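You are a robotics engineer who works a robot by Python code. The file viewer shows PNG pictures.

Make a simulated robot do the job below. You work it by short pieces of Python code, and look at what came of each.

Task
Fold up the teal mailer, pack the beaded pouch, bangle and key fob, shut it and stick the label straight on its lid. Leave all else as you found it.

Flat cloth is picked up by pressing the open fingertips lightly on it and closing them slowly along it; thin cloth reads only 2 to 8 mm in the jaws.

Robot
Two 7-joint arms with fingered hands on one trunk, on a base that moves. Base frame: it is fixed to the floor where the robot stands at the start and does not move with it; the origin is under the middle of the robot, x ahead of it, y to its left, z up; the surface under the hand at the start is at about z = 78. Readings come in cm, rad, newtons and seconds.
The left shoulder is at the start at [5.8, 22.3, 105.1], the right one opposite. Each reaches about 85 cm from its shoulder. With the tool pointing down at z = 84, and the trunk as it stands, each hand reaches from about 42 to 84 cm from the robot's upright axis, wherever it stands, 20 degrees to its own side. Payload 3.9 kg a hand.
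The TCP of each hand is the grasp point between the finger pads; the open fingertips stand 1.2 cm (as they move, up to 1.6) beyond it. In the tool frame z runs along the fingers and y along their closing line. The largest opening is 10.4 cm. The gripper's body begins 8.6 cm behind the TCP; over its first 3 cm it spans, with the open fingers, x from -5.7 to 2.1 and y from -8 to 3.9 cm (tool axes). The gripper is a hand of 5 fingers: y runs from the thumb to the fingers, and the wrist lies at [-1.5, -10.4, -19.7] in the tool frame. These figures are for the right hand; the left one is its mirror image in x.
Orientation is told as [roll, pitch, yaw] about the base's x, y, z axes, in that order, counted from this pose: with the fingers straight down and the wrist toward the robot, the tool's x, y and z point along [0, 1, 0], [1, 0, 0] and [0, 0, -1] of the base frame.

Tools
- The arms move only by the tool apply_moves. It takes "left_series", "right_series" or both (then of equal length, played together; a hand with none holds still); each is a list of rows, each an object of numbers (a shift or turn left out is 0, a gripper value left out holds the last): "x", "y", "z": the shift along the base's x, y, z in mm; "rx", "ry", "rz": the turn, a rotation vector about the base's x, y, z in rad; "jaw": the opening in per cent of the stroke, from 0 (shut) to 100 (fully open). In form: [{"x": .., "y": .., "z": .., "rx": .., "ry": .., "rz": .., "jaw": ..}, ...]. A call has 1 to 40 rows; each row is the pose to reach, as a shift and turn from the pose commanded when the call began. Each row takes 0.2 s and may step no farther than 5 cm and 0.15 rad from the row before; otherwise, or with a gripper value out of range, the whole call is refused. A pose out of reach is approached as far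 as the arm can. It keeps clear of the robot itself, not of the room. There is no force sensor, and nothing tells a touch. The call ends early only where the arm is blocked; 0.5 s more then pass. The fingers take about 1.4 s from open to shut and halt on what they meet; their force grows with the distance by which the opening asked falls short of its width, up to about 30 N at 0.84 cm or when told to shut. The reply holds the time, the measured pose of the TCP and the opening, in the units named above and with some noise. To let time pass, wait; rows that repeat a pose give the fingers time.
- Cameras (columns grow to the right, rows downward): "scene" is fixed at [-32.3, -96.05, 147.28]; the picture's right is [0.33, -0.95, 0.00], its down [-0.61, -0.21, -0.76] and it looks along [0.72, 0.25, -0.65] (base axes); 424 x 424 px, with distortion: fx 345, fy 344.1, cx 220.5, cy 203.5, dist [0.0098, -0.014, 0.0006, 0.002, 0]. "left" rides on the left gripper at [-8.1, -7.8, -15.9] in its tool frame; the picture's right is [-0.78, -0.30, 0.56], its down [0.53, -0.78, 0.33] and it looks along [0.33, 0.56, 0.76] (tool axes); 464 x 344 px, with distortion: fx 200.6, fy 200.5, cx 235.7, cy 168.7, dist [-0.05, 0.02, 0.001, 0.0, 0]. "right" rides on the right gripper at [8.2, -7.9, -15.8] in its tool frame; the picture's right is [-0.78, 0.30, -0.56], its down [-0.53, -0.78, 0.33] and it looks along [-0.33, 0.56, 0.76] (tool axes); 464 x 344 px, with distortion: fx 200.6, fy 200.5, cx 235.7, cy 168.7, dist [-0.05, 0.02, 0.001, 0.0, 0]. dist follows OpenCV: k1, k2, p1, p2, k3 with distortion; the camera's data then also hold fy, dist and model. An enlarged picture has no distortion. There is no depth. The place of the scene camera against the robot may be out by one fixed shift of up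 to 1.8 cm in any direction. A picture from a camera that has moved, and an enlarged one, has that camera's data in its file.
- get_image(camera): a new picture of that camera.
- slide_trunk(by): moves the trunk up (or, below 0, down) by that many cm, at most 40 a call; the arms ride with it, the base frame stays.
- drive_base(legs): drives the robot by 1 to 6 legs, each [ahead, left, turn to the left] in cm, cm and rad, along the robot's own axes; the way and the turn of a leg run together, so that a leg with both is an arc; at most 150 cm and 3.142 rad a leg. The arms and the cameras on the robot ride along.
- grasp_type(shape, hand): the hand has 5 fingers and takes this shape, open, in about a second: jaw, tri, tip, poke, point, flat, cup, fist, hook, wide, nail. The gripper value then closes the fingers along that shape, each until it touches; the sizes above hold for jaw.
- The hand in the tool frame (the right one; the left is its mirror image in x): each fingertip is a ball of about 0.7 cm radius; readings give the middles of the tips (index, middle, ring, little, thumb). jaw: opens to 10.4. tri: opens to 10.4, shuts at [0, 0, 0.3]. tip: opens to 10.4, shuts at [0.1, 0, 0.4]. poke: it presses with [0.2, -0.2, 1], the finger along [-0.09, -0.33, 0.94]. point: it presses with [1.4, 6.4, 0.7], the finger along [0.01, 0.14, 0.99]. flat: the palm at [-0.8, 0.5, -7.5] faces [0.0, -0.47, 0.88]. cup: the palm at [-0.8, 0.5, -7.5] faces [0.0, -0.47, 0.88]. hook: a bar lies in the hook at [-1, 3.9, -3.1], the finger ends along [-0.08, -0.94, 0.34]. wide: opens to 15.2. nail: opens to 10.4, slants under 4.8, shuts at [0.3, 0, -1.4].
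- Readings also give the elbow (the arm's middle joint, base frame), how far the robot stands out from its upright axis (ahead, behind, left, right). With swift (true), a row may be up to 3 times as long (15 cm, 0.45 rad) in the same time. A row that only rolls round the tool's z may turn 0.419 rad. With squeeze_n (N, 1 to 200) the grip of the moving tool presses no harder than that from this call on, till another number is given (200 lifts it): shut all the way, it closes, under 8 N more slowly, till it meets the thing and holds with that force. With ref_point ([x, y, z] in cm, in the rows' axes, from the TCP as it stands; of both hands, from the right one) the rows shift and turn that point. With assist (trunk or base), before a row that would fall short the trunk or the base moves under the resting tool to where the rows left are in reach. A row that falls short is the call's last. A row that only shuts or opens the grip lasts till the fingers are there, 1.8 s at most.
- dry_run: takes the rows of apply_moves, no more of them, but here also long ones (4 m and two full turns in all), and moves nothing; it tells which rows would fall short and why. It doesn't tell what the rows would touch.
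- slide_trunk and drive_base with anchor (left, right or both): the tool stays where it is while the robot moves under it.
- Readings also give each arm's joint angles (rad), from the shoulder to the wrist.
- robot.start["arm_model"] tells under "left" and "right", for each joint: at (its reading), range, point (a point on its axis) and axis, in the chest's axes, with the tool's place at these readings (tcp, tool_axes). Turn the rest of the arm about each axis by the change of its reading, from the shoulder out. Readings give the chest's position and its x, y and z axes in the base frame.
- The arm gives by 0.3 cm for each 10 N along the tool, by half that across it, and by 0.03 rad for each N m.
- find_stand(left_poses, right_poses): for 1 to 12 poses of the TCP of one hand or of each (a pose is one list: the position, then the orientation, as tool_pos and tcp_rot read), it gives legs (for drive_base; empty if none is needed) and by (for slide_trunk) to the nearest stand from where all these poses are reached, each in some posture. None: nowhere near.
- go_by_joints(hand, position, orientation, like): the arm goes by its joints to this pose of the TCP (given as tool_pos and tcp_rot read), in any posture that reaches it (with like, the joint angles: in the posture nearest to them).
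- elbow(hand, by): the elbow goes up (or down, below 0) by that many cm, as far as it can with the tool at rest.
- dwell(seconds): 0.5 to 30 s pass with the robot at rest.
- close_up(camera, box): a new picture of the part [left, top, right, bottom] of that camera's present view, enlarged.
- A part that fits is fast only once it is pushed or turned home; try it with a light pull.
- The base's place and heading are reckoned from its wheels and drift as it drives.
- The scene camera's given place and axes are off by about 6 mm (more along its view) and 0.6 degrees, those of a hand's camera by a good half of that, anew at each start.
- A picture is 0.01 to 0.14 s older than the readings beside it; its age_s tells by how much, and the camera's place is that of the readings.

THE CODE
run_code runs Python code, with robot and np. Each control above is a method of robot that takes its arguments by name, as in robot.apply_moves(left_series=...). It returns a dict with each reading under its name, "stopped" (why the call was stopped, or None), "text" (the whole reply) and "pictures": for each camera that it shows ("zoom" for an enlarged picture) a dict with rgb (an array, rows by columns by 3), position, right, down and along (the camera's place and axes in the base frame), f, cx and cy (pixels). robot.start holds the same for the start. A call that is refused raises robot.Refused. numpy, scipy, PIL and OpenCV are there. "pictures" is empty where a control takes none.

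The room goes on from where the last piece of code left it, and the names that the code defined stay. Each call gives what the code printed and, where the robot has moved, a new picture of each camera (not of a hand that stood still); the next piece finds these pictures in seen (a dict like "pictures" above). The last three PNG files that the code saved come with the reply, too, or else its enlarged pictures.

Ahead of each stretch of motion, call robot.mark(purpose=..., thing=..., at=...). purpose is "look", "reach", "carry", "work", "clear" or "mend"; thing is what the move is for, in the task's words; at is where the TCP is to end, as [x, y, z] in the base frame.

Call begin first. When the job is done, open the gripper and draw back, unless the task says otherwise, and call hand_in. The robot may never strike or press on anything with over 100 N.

Request:
begin()

```text
The code runs in /workdir/runs/start0.
time_s: 0.0
left_tool_pos: [53.98, -2.67, 94.58]
left_tcp_rot: [0.002, 0.002, 0.0]
left_opening: 10.36
left_shape: jaw
left_fingertips: [[-0.61, 5.85, 0.28], [1.14, 5.91, 0.41], [2.79, 5.97, 0.0], [4.29, 5.69, -1.9], [-0.04, -5.85, 0.21]]
left_joint angles: [1.401, 0.033, -0.852, 1.67, 0.503, -2.011, 0.981]
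left_elbow: [37.23, 22.12, 95.38]
right_tool_pos: [37.41, -45.04, 97.38]
right_tcp_rot: [0.002, 0.001, 0.0]
right_opening: 10.35
right_shape: jaw
right_fingertips: [[0.61, 5.76, 0.28], [-1.14, 5.91, 0.44], [-2.86, 5.92, -0.01], [-4.25, 5.76, -1.85], [0.01, -5.91, 0.2]]
right_joint angles: [0.86, 2.11, -0.583, 2.122, 1.845, -0.881, 0.276]
right_elbow: [-3.04, -51.06, 118.32]
trunk travel left (down, up): [-17.5, 21.6]
robot x, y, heading: [0.19, -0.25, 0.001]
stands out: [61.7, 42.4, 28.8, 58.3]
chest position: [1.99, -0.41, 105.67]
chest axes: [[0.9859, 0.0004, -0.1675], [0.0, 1.0, 0.0022], [0.1675, -0.0022, 0.9859]]
at 0 s; pictures: scene, right, left
```

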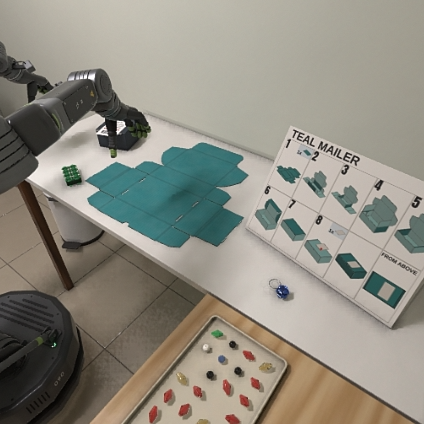

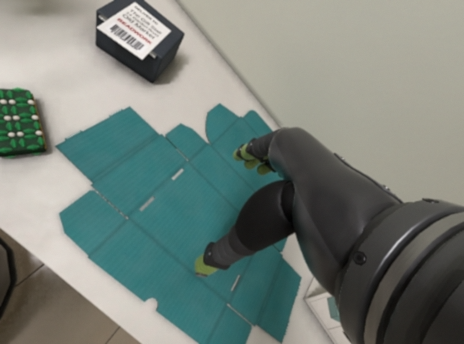

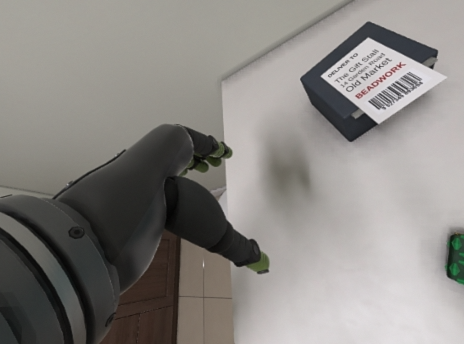

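```python
import numpy as np, cv2, json
from PIL import Image
S=robot.start
for k,v in S.items():
    if k not in ('pictures',): print(k, v if k!='text' else '')
for k,p in S['pictures'].items():
    print(k,{a:b for a,b in p.items() if a!='rgb'})
r=robot.close_up(camera='scene',box=[240,115,424,335])
print(r['text'])
Image.fromarray(r['pictures']['zoom']['rgb']).save('card.png')
print(r['pictures']['zoom']['rgb'].shape)
r=robot.close_up(camera='scene',box=[70,110,260,270])
Image.fromarray(r['pictures']['zoom']['rgb']).save('blank.png')
```

```text
stopped None
text 
time_s 0.0
left_tool_pos [53.98, -2.67, 94.58]
left_tcp_rot [0.002, 0.002, 0.0]
left_opening 10.36
left_shape jaw
left_fingertips [[-0.61, 5.85, 0.28], [1.14, 5.91, 0.41], [2.79, 5.97, 0.0], [4.29, 5.69, -1.9], [-0.04, -5.85, 0.21]]
left_joint angles [1.401, 0.033, -0.852, 1.67, 0.503, -2.011, 0.981]
left_elbow [37.23, 22.12, 95.38]
right_tool_pos [37.41, -45.04, 97.38]
right_tcp_rot [0.002, 0.001, 0.0]
right_opening 10.35
right_shape jaw
right_fingertips [[0.61, 5.76, 0.28], [-1.14, 5.91, 0.44], [-2.86, 5.92, -0.01], [-4.25, 5.76, -1.85], [0.01, -5.91, 0.2]]
right_joint angles [0.86, 2.11, -0.583, 2.122, 1.845, -0.881, 0.276]
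right_elbow [-3.04, -51.06, 118.32]
trunk travel left (down, up) [-17.5, 21.6]
robot x, y, heading [0.19, -0.25, 0.001]
stands out [61.7, 42.4, 28.8, 58.3]
chest position [1.99, -0.41, 105.67]
chest axes [[0.9859, 0.0004, -0.1675], [0.0, 1.0, 0.0022], [0.1675, -0.0022, 0.9859]]
arm_model {'left': {'at': [1.40185, 0.03264, -0.85155, 1.66976, 0.503, -2.0101, 0.98122], 'range': [[-1.15192, 2.96706], [-0.40143, 2.56563], [-2.56563, 2.56563], [0.03491, 2.51327], [-2.86234, 2.86234], [-2.00713, 2.00713], [-3.00197, 3.00197]], 'point': [[3.89, 15.58, 0.02], [3.9, 22.54, 0.0], [13.58, 22.85, -1.64], [36.45, 22.08, -4.18], [38.78, 14.74, 2.01], [39.52, -0.69, 15.59], [43.52, -0.7, 11.81]], 'axis': [[-0.0004, -1.0, 0.0022], [0.1671, 0.0021, 0.9859], [-0.9854, -0.0319, 0.1671], [-0.1048, -0.66, -0.7439], [-0.036, 0.7501, -0.6604], [-0.5709, -0.5578, -0.6024], [-0.727, 0.0026, 0.6866]], 'slides': [False, False, False, False, False, False, False], 'tcp': [53.12, -2.25, -2.11], 'tool_axes': [[0.0004, 1.0, -0.0034], [0.9859, 0.0002, 0.1674], [0.1674, -0.0034, -0.9859]]}, 'right': {'at': [0.8601, 2.10923, -0.58277, 2.12232, 1.84516, -0.88052, 0.27524], 'range': [[-1.15192, 2.96706], [-0.40143, 2.56563], [-2.56563, 2.56563], [0.03491, 2.51327], [-2.86234, 2.86234], [-2.00713, 2.00713], [-3.00197, 3.00197]], 'point': [[3.88, -15.12, 0.08], [3.88, -22.07, 0.1], [0.05, -30.5, 3.4], [-7.07, -50.73, 11.76], [2.62, -50.47, 13.65], [22.62, -46.16, 15.74], [26.62, -46.18, 11.97]], 'axis': [[-0.0004, -1.0, 0.0022], [-0.6516, -0.0014, -0.7586], [-0.3893, -0.8576, 0.336], [-0.1849, 0.4301, 0.8836], [0.9726, 0.2093, 0.1017], [0.186, -0.9619, 0.2005], [0.727, -0.0025, -0.6866]], 'slides': [False, False, False, False, False, False, False], 'tcp': [36.22, -44.72, -1.96], 'tool_axes': [[0.0006, 1.0, -0.0031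], [0.9859, 0.0, 0.1674], [0.1674, -0.0031, -0.9859]]}}
scene {'position': array([-32.3 , -96.05, 147.28]), 'right': array([ 0.3267, -0.9451,  0.    ]), 'down': array([-0.6131, -0.2119, -0.761 ]), 'along': array([ 0.7193,  0.2486, -0.6487]), 'f': 345.0, 'cx': 220.5, 'cy': 203.5, 'fy': 344.1, 'dist': array([ 0.0098, -0.014 ,  0.0006,  0.002 ,  0.    ]), 'model': 'radial', 'age_s': 0.034}
right {'position': array([ 29.53, -36.85, 113.23]), 'right': array([ 0.2967, -0.7766,  0.5557]), 'down': array([-0.7778, -0.5342, -0.3312]), 'along': array([ 0.5541, -0.3339, -0.7626]), 'f': 200.6, 'cx': 235.7, 'cy': 168.7, 'fy': 200.5, 'dist': array([-0.05 ,  0.02 ,  0.001,  0.   ,  0.   ]), 'model': 'radial', 'age_s': 0.034}
left {'position': array([ 46.21, -10.95, 110.53]), 'right': array([-0.2954, -0.7755, -0.558 ]), 'down': array([-0.7774,  0.5347, -0.3315]), 'along': array([ 0.5554,  0.3359, -0.7607]), 'f': 200.6, 'cx': 235.7, 'cy': 168.7, 'fy': 200.5, 'dist': array([-0.05 ,  0.02 ,  0.001,  0.   ,  0.   ]), 'model': 'radial', 'age_s': 0.023}
1.93 times; it has an f, cx and cy of its own
(424, 424, 3)
at 0 s; pictures: card.png, blank.png
```

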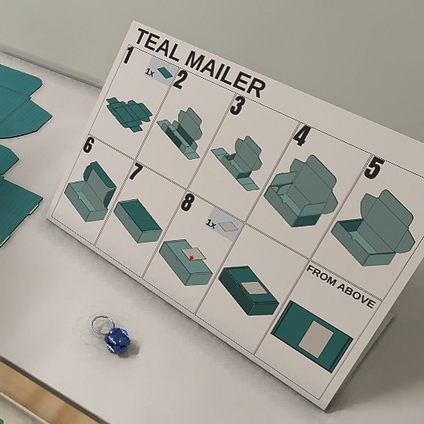

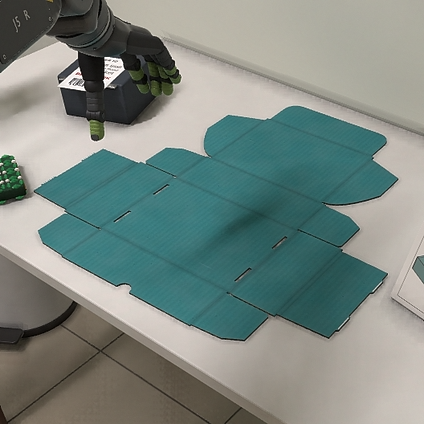

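```python
def zoom(cam,box,name=None,scale=1):
    r=robot.close_up(camera=cam,box=box)
    p=r['pictures']['zoom']
    if name:
        im=Image.fromarray(p['rgb'])
        if scale!=1: im=im.resize((int(im.width*scale),int(im.height*scale)),Image.LANCZOS)
        im.save(name)
    return p
zoom('scene',[270,135,340,205],'c1.png',2)
zoom('scene',[325,170,395,240],'c2.png',2)
zoom('scene',[250,185,320,255],'c3.png',2)
```

```text
at 0 s; pictures: c1.png, c2.png, c3.png
```

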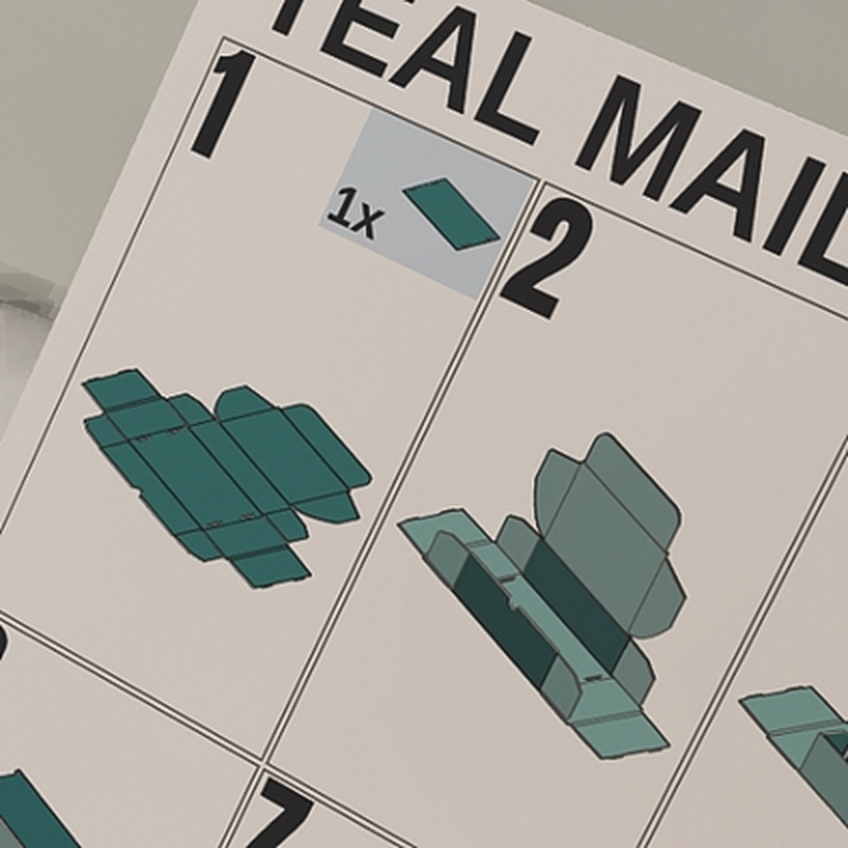

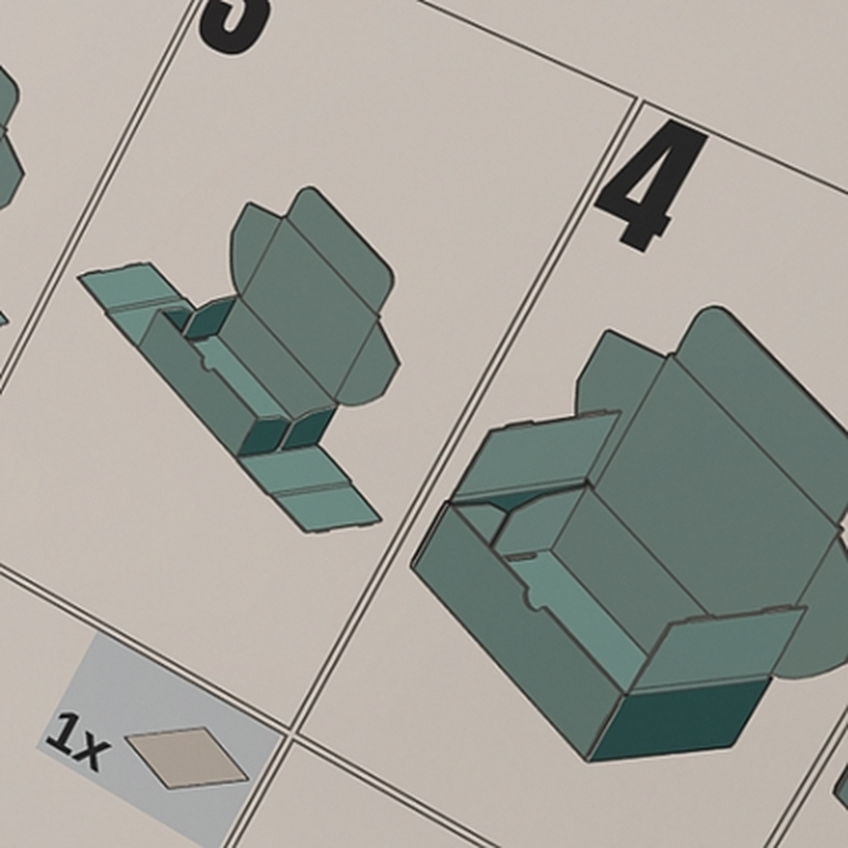

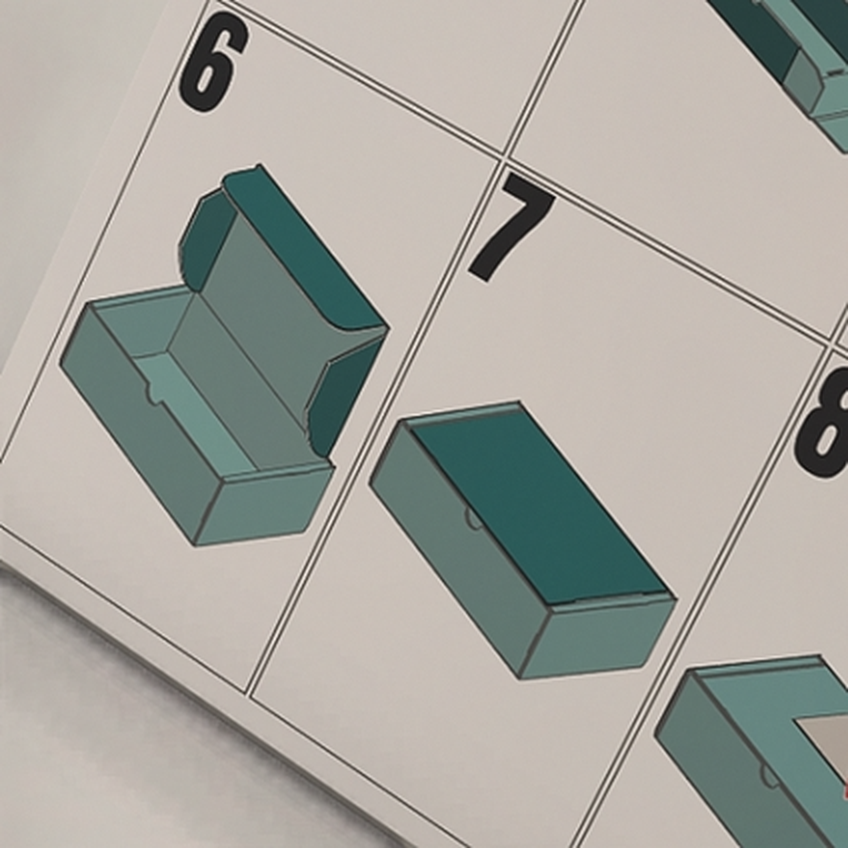

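```python
zoom('scene',[354,185,424,255],'c1.png',2)
zoom('scene',[300,215,370,285],'c2.png',2)
zoom('scene',[350,245,420,315],'c3.png',2)
```

```text
at 0 s; pictures: c1.png, c2.png, c3.png
```

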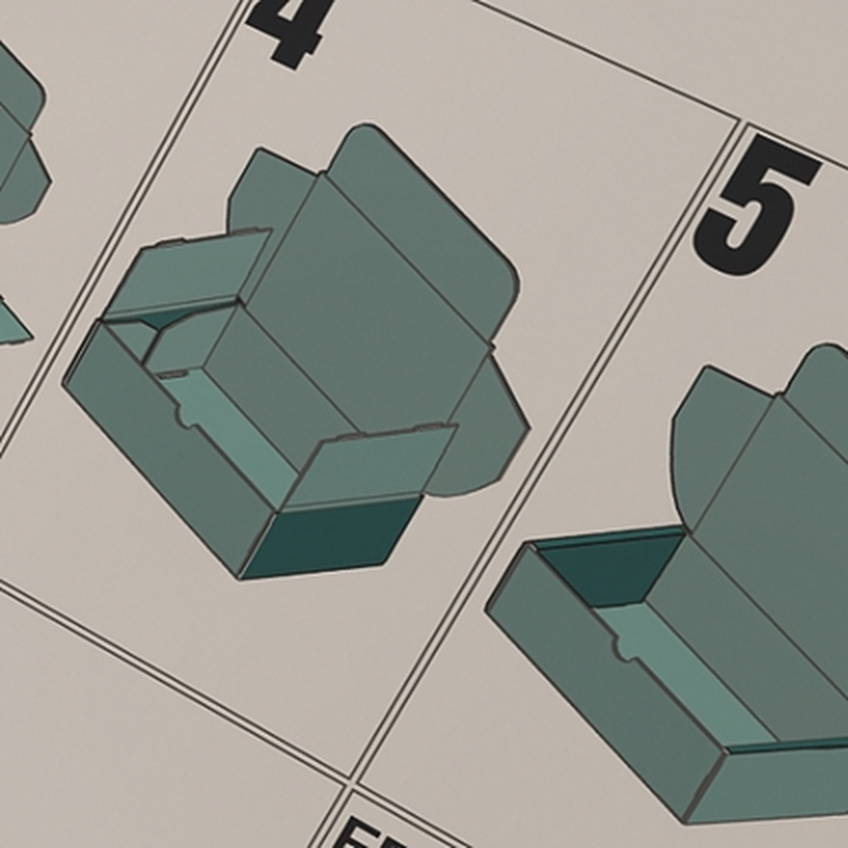

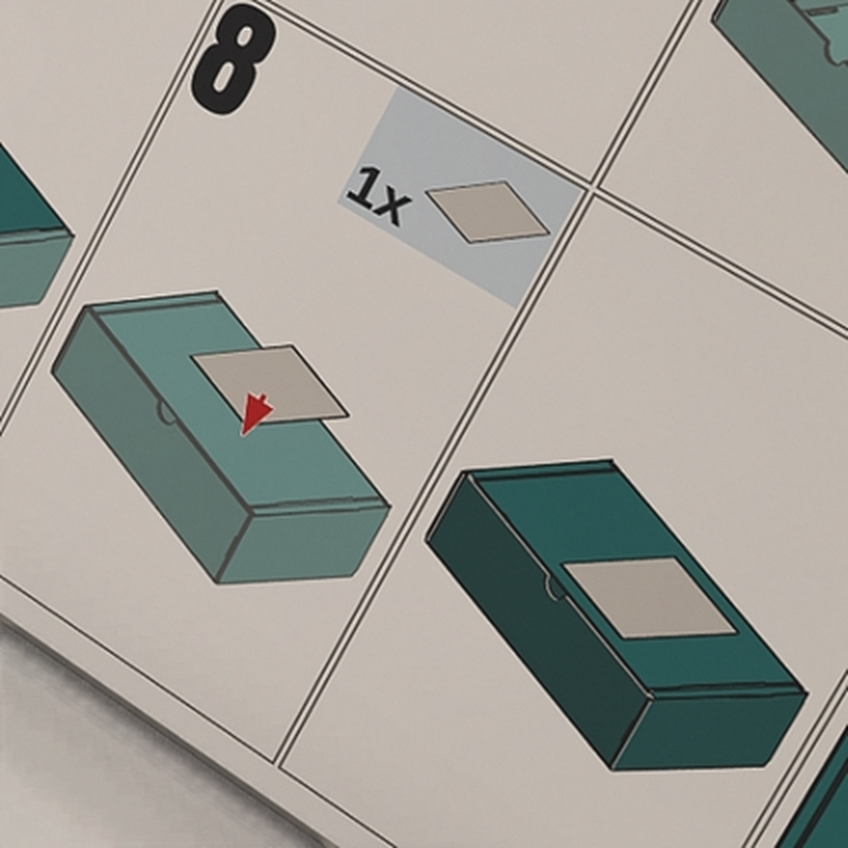

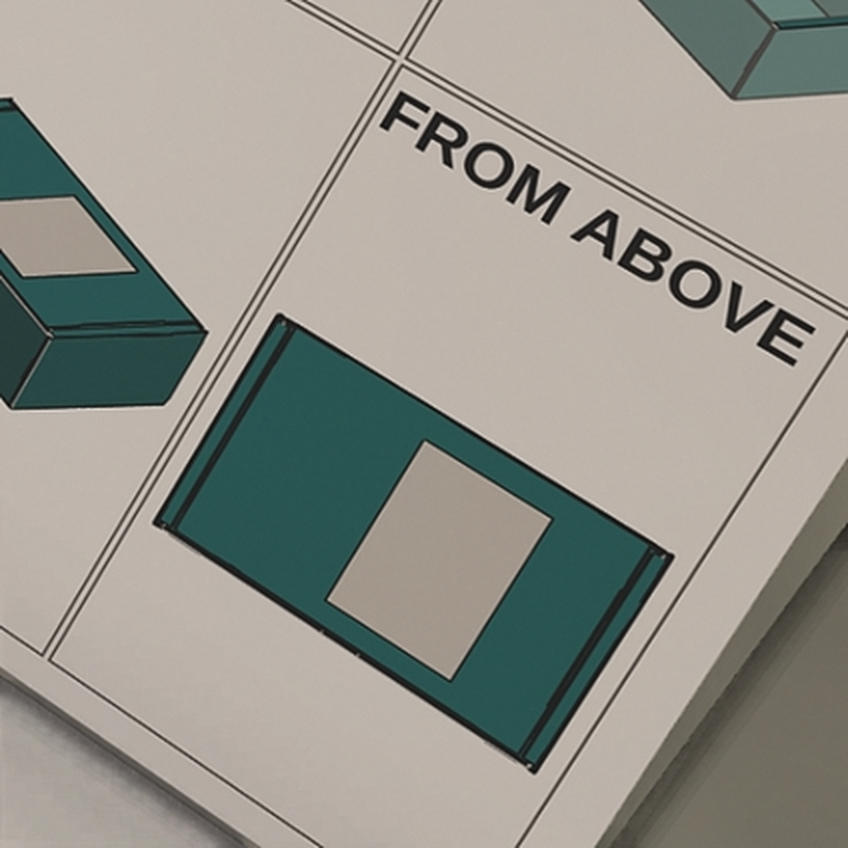

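```python
zoom('scene',[0,60,170,230],'c1.png',2)
zoom('scene',[245,255,315,325],'c2.png',2)
zoom('scene',[110,290,300,424],'c3.png',2)
```

```text
at 0 s; pictures: c1.png, c2.png, c3.png
```

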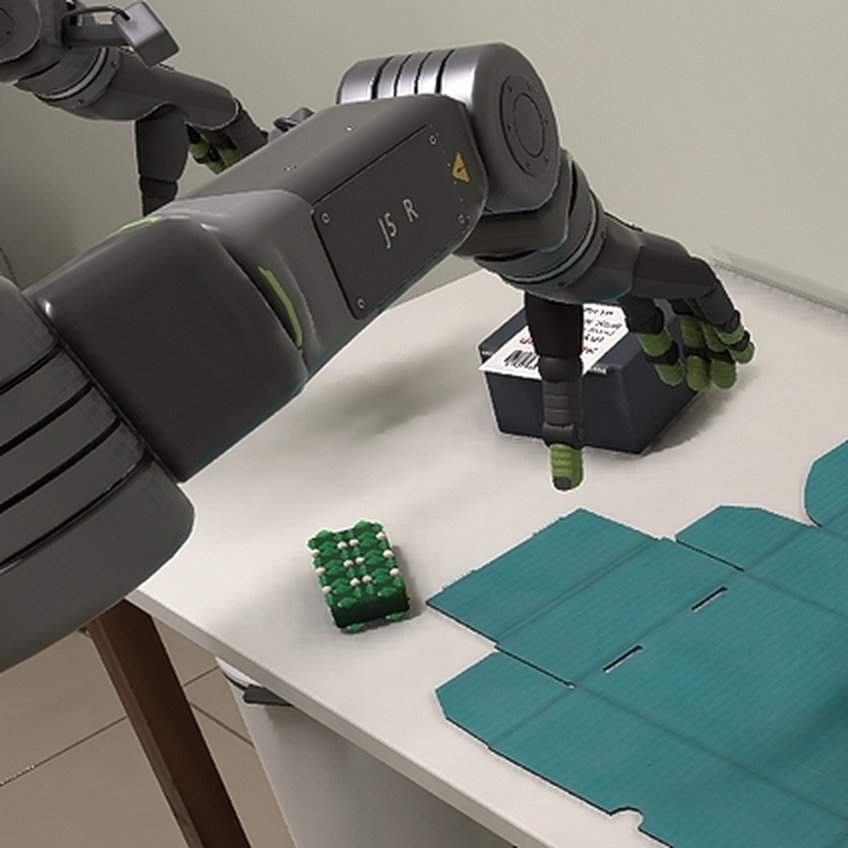

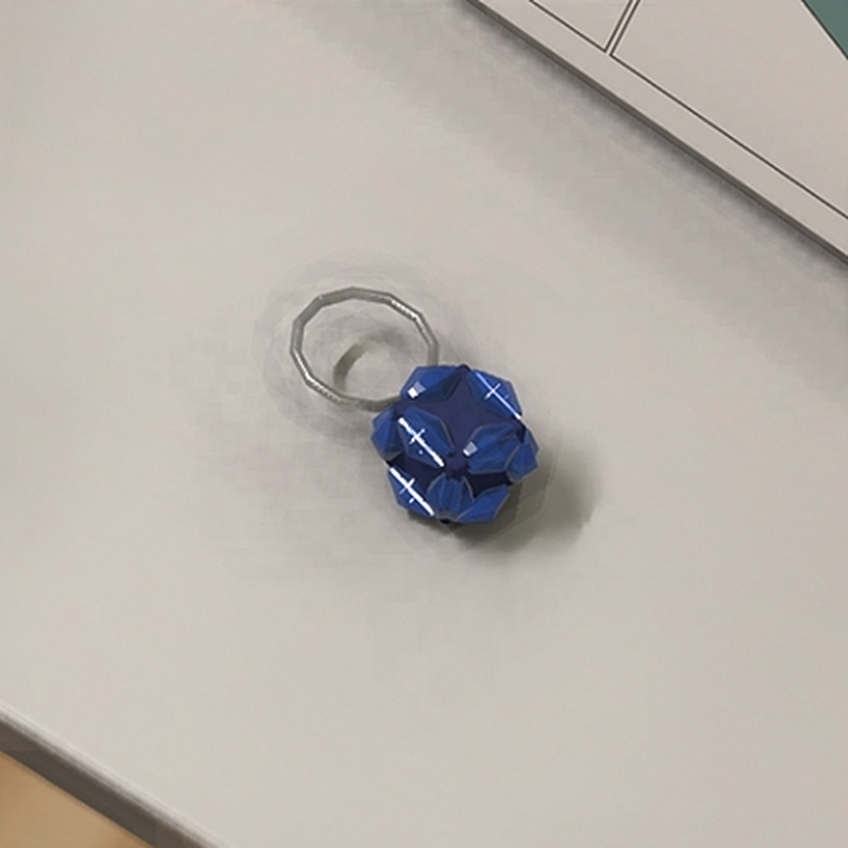

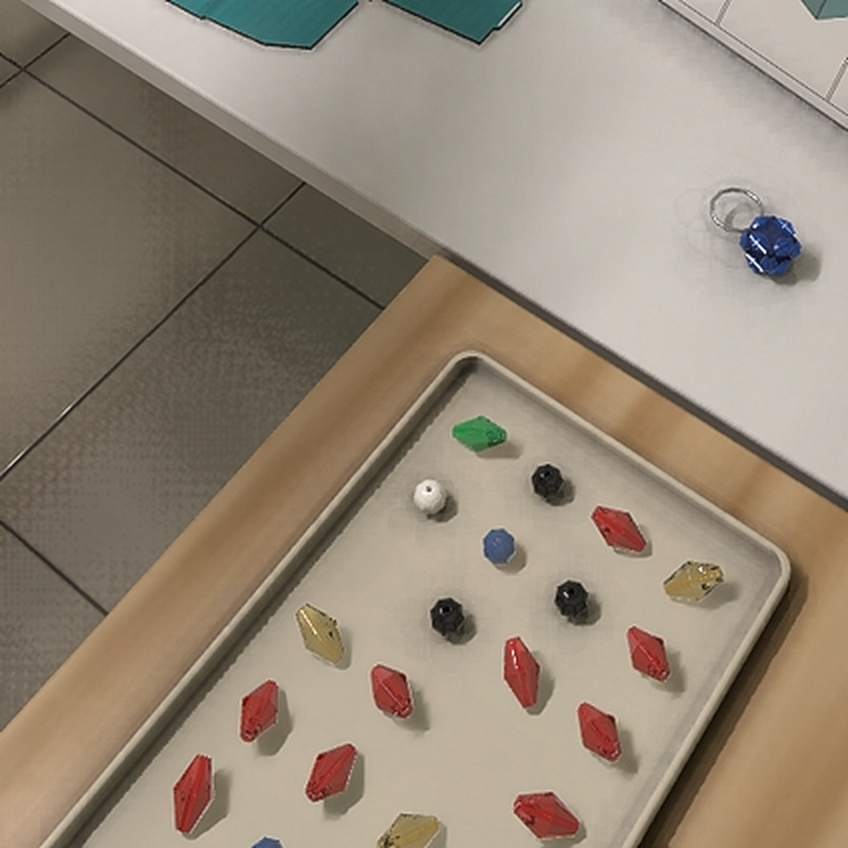

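```python
for k in ('scene','left','right'):
    im=Image.fromarray(S['pictures'][k]['rgb']); im.resize((im.width*3,im.height*3),Image.LANCZOS).save(k+'3.png')
```

```text
at 0 s; pictures: scene3.png, left3.png, right3.png
```

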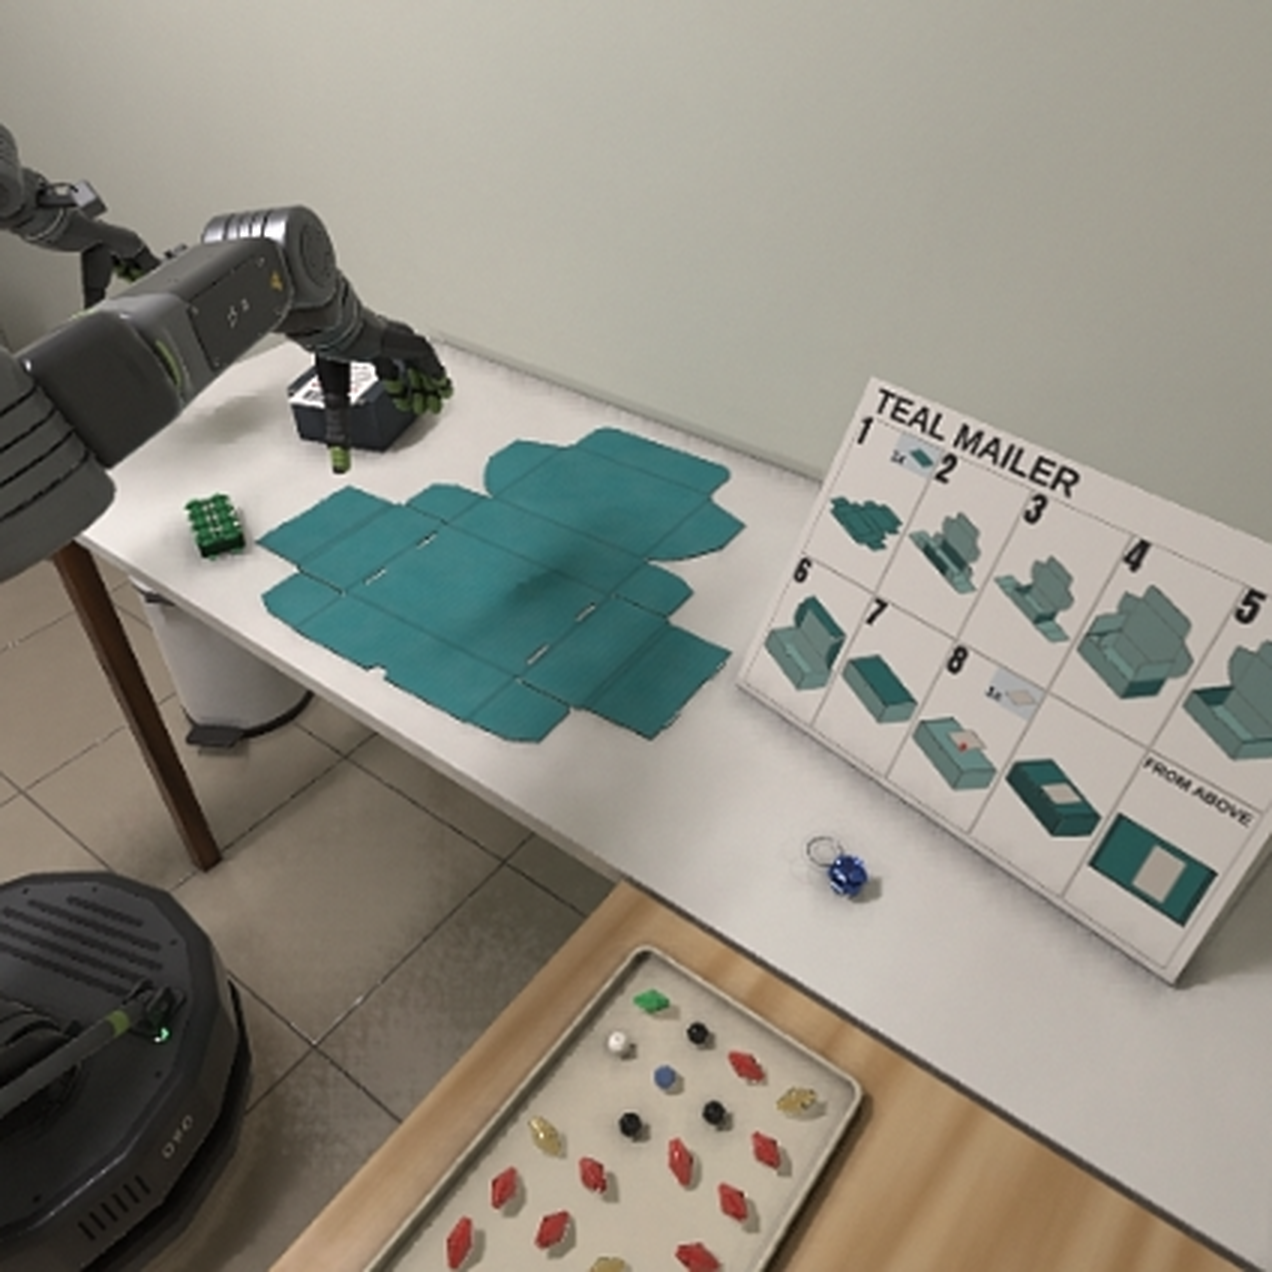

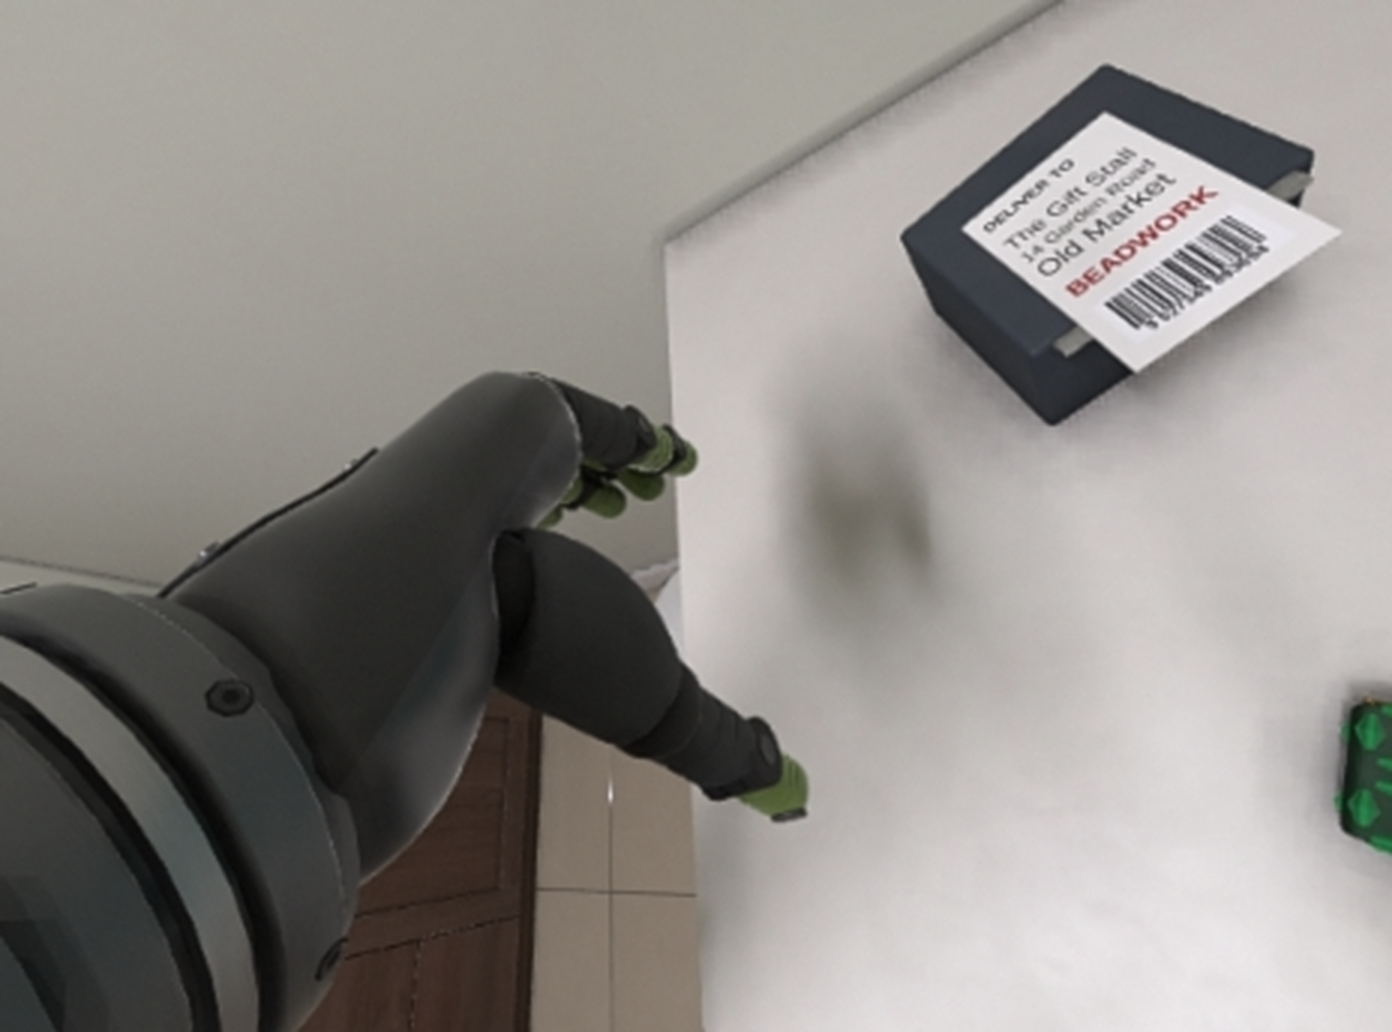

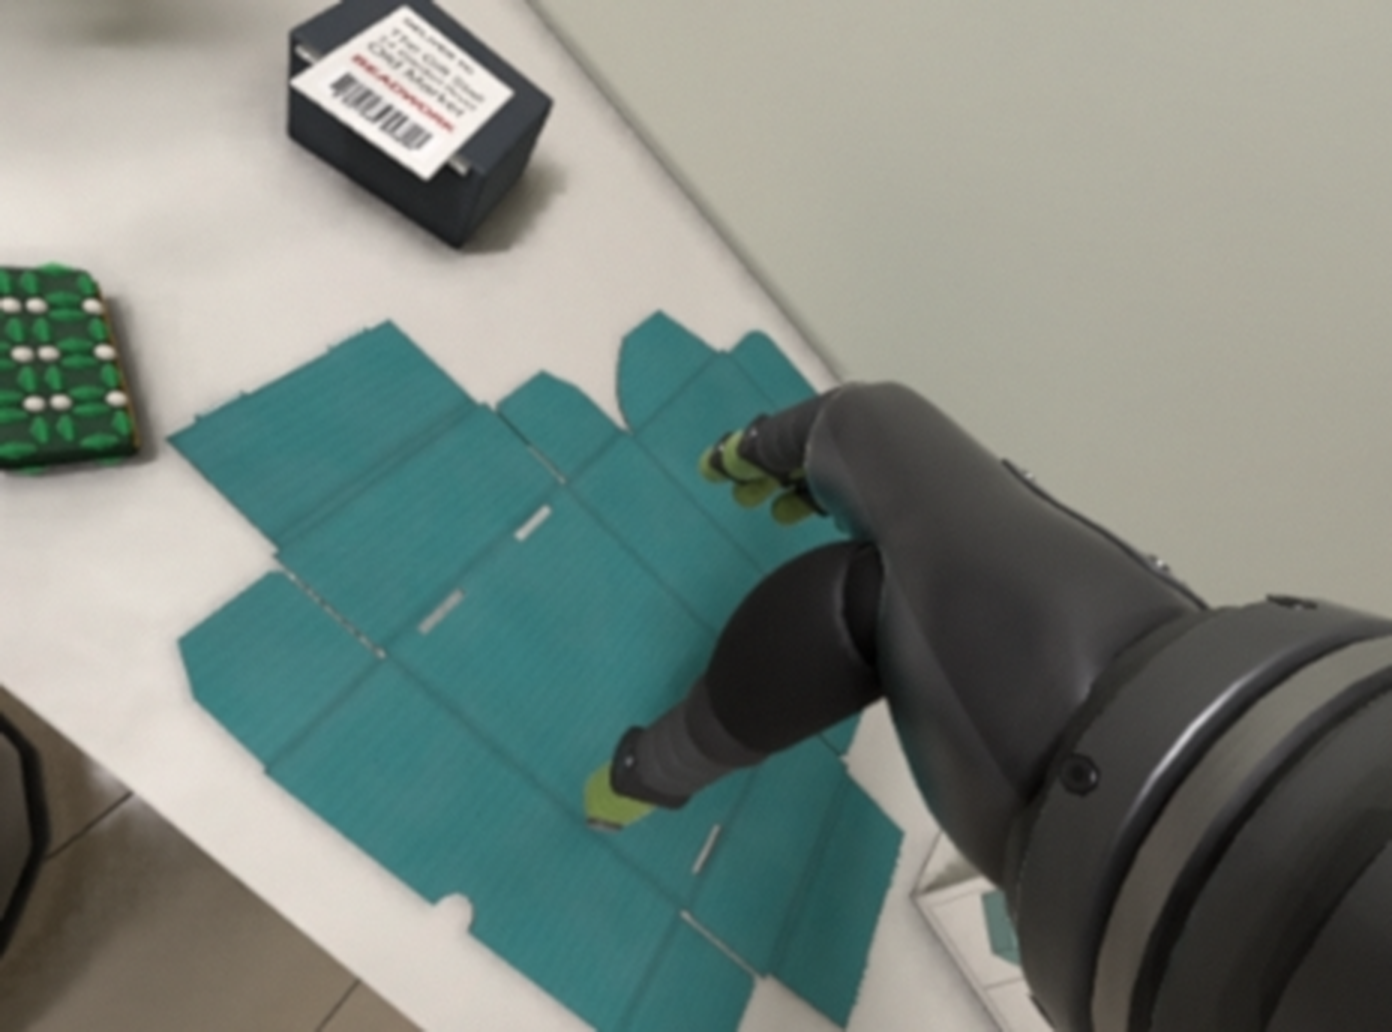

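```python
def ray(p,u,v):
    f=p['f']; fy=p.get('fy',f)
    if 'dist' in p and p['dist'] is not None:
        K=np.array([[f,0,p['cx']],[0,fy,p['cy']],[0,0,1.]])
        x,y=cv2.undistortPoints(np.array([[[u,v]]],float),K,np.array(p['dist'],float))[0,0]
    else:
        x,y=(u-p['cx'])/f,(v-p['cy'])/fy
    d=np.array(p['right'])*x+np.array(p['down'])*y+np.array(p['along'])
    return np.array(p['position'],float),d/np.linalg.norm(d)
def bp(p,u,v,z=78.):
    o,d=ray(p,u,v); return o+d*(z-o[2])/d[2]
def proj(p,P):
    P=np.atleast_2d(np.array(P,float))-np.array(p['position'])
    c=np.stack([P@np.array(p['right']),P@np.array(p['down']),P@np.array(p['along'])],1)
    f=p['f']; fy=p.get('fy',f)
    K=np.array([[f,0,p['cx']],[0,fy,p['cy']],[0,0,1.]])
    d=np.array(p['dist'],float) if p.get('dist') is not None else np.zeros(5)
    return cv2.projectPoints(c,np.zeros(3),np.zeros(3),K,d)[0][:,0]
def tri(*rays):
    A=np.zeros((3,3));b=np.zeros(3)
    for o,d in rays:
        M=np.eye(3)-np.outer(d,d);A+=M;b+=M@o
    P=np.linalg.solve(A,b)
    return P,[round(float(np.linalg.norm(np.cross(P-o,d))),2) for o,d in rays]
np.set_printoptions(precision=2,suppress=True,linewidth=160)
sc=S['pictures']['scene'];rc=S['pictures']['right'];lc=S['pictures']['left']
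f3=lambda u,v:((u+.5)/3-.5,(v+.5)/3-.5)
pairs={'Lin_near':((256,541),(166,438)),'Lin_far':((350,486),(389,320)),'baseNL':((345,595),(385,657)),'baseFL':((445,523),(565,484)),'baseNR':((520,680),(683,912)),'Rin_near':((652,740),(845,1027)),'Rin_far':((731,652),(904,832))}
for k,(a,b) in pairs.items():
    print(k,tri(ray(sc,*f3(*a)),ray(rc,*f3(*b))),bp(sc,*f3(*a)),bp(rc,*f3(*b)))
def ortho(p,x0,x1,y0,y1,z=78.,s=10):
    xs=np.arange(x1,x0,-1/s); ys=np.arange(y1,y0,-1/s)
    X,Y=np.meshgrid(xs,ys,indexing='ij')
    uv=proj(p,np.stack([X.ravel(),Y.ravel(),np.full(X.size,z)],1)).reshape(X.shape+(2,)).astype(np.float32)
    im=cv2.remap(p['rgb'],uv[...,0],uv[...,1],cv2.INTER_CUBIC)
    im=np.ascontiguousarray(im)
    step=5 if s>=10 else 10
    for x in range(int(np.ceil(x0/step))*step,int(x1)+1,step):
        r=int((x1-x)*s); cv2.line(im,(0,r),(8,r),(255,0,0),1); cv2.putText(im,str(x),(10,r+4),0,0.4,(255,0,0),1)
    for y in range(int(np.ceil(y0/step))*step,int(y1)+1,step):
        c=int((y1-y)*s); cv2.line(im,(c,0),(c,8),(255,0,0),1); cv2.putText(im,str(y),(c-10,20),0,0.4,(255,0,0),1)
    return im
Image.fromarray(ortho(sc,-10,80,-130,25,s=7)).save('o1.png')
Image.fromarray(ortho(rc,15,80,-75,5,s=12)).save('o2.png')
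Image.fromarray(ortho(lc,15,80,-45,25,s=12)).save('o3.png')
```

```text
Lin_near (array([ 39.37, -24.52,  79.85]), [0.26, 0.26]) [ 41.18 -22.34  78.  ] [ 40.1  -24.05  78.  ]
Lin_far (array([ 52.03, -28.  ,  79.73]), [0.09, 0.09]) [ 54.31 -26.27  78.  ] [ 53.1  -27.49  78.  ]
baseNL (array([ 35.21, -38.08,  79.11]), [0.19, 0.19]) [ 36.14 -37.03  78.  ] [ 35.54 -38.25  78.  ]
baseFL (array([ 49.37, -41.84,  79.37]), [0.14, 0.14]) [ 51.2  -40.76  78.  ] [ 50.03 -41.96  78.  ]
baseNR (array([ 29.98, -60.  ,  78.31]), [0.2, 0.2]) [ 30.48 -59.91  78.  ] [ 29.84 -60.04  78.  ]
Rin_near (array([ 27.09, -74.44,  78.11]), [0.11, 0.11]) [ 27.31 -74.44  78.  ] [ 27.01 -74.46  78.  ]
Rin_far (array([ 40.2 , -77.89,  78.23]), [0.33, 0.33]) [ 40.89 -77.9   78.  ] [ 39.98 -77.8   78.  ]
at 0 s; pictures: o1.png, o2.png, o3.png
```

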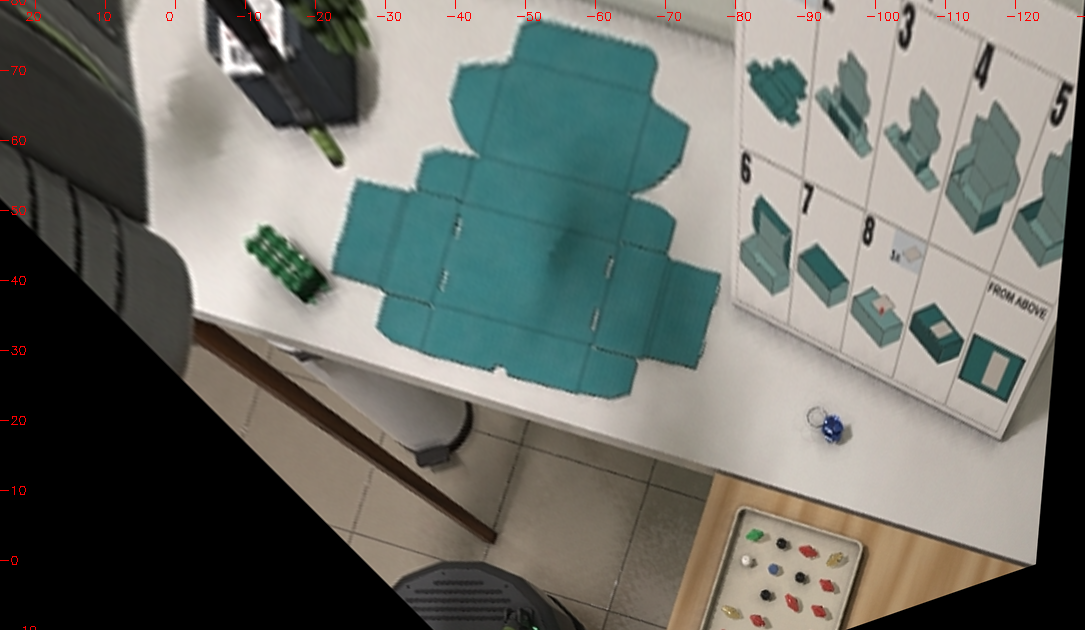

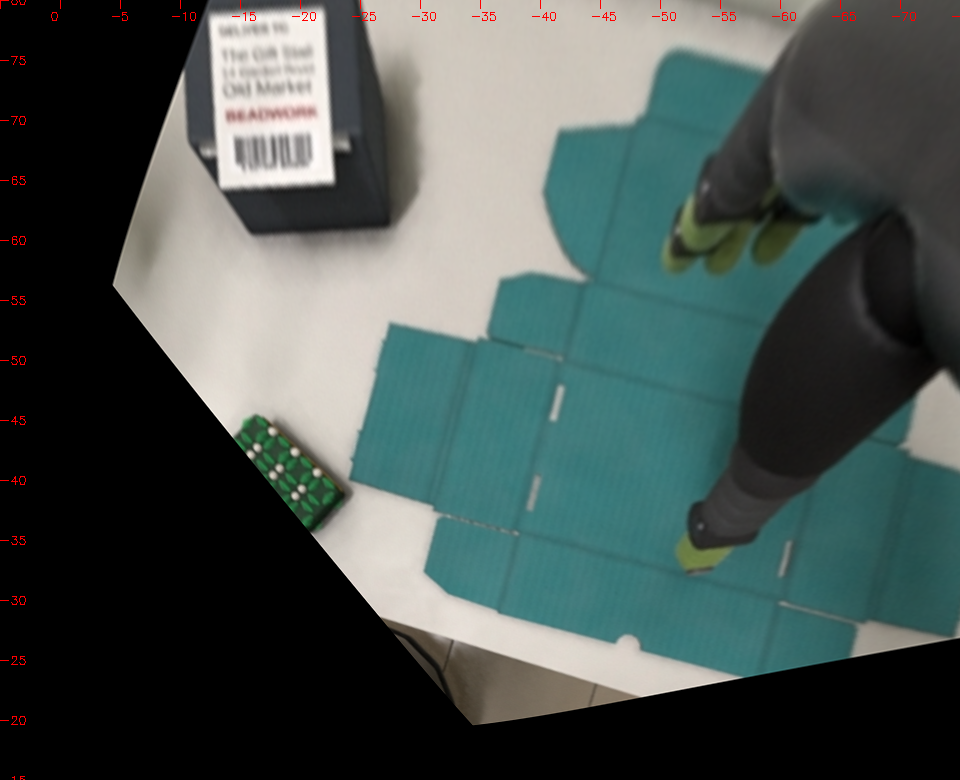

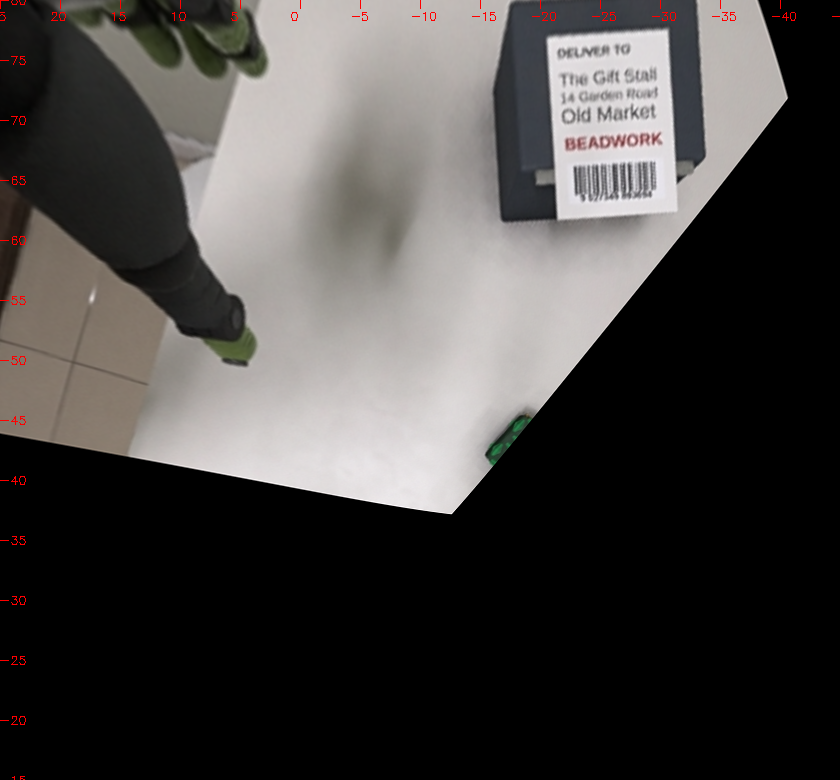

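```python
zoom('right',[270,230,400,344],'c1.png',2)
zoom('scene',[300,300,424,424],'c2.png',2)
zoom('scene',[85,100,165,180],'c3.png',2)
```

```text
at 0 s; pictures: c1.png, c2.png, c3.png
```

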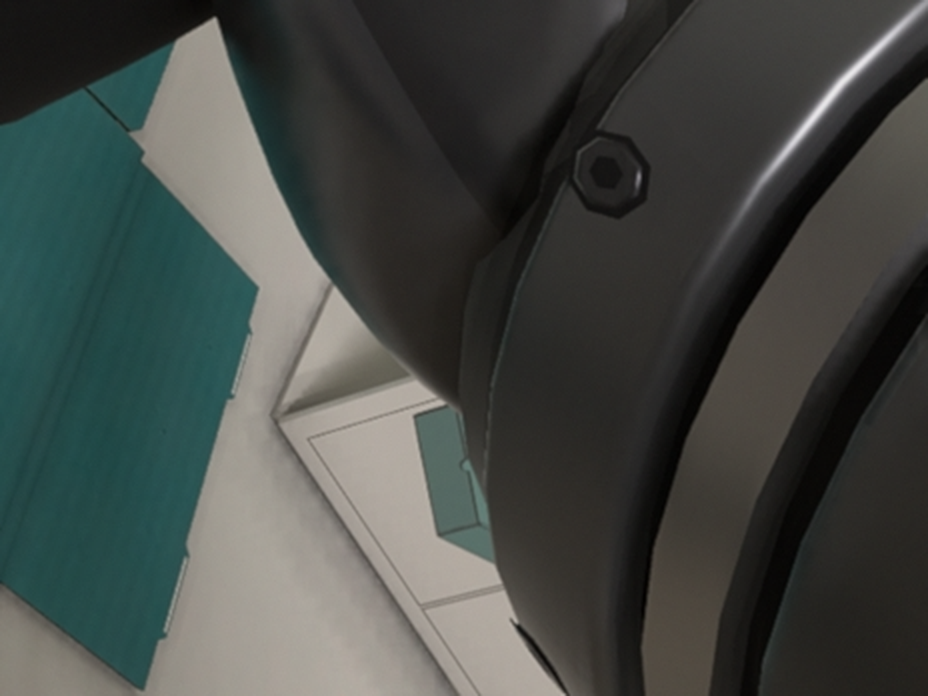

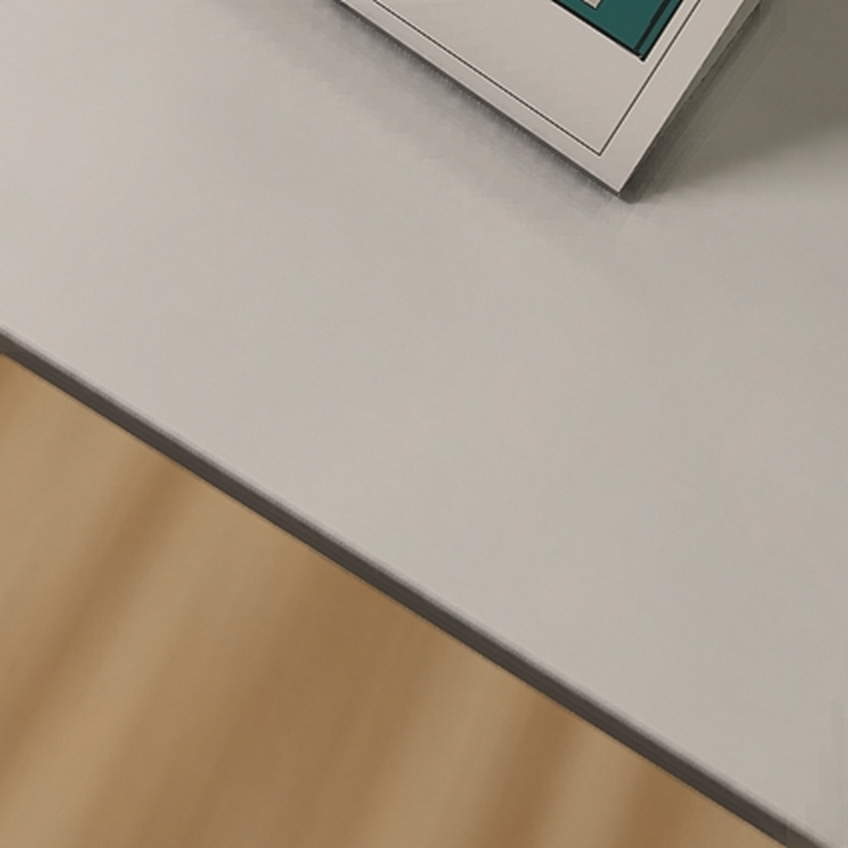

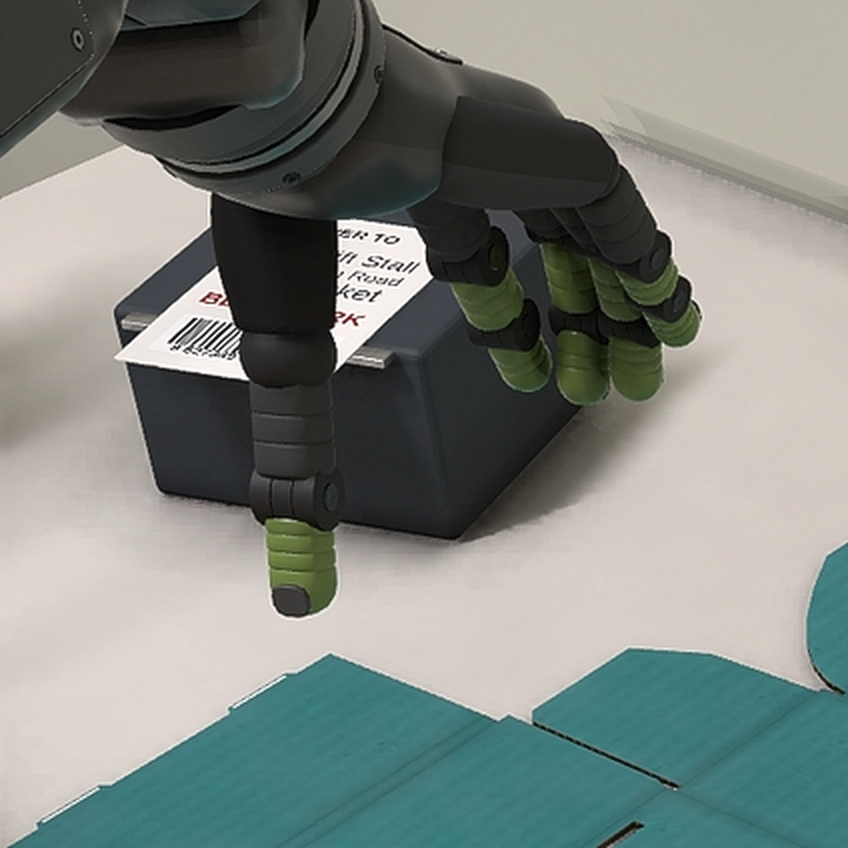

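```python
z1=zoom('scene',[80,155,152,227],'c1.png',2)
z2=zoom('scene',[150,185,222,257],'c2.png',2)
z3=zoom('scene',[183,135,255,207],'c3.png',2)
```

```text
at 0 s; pictures: c1.png, c2.png, c3.png
```

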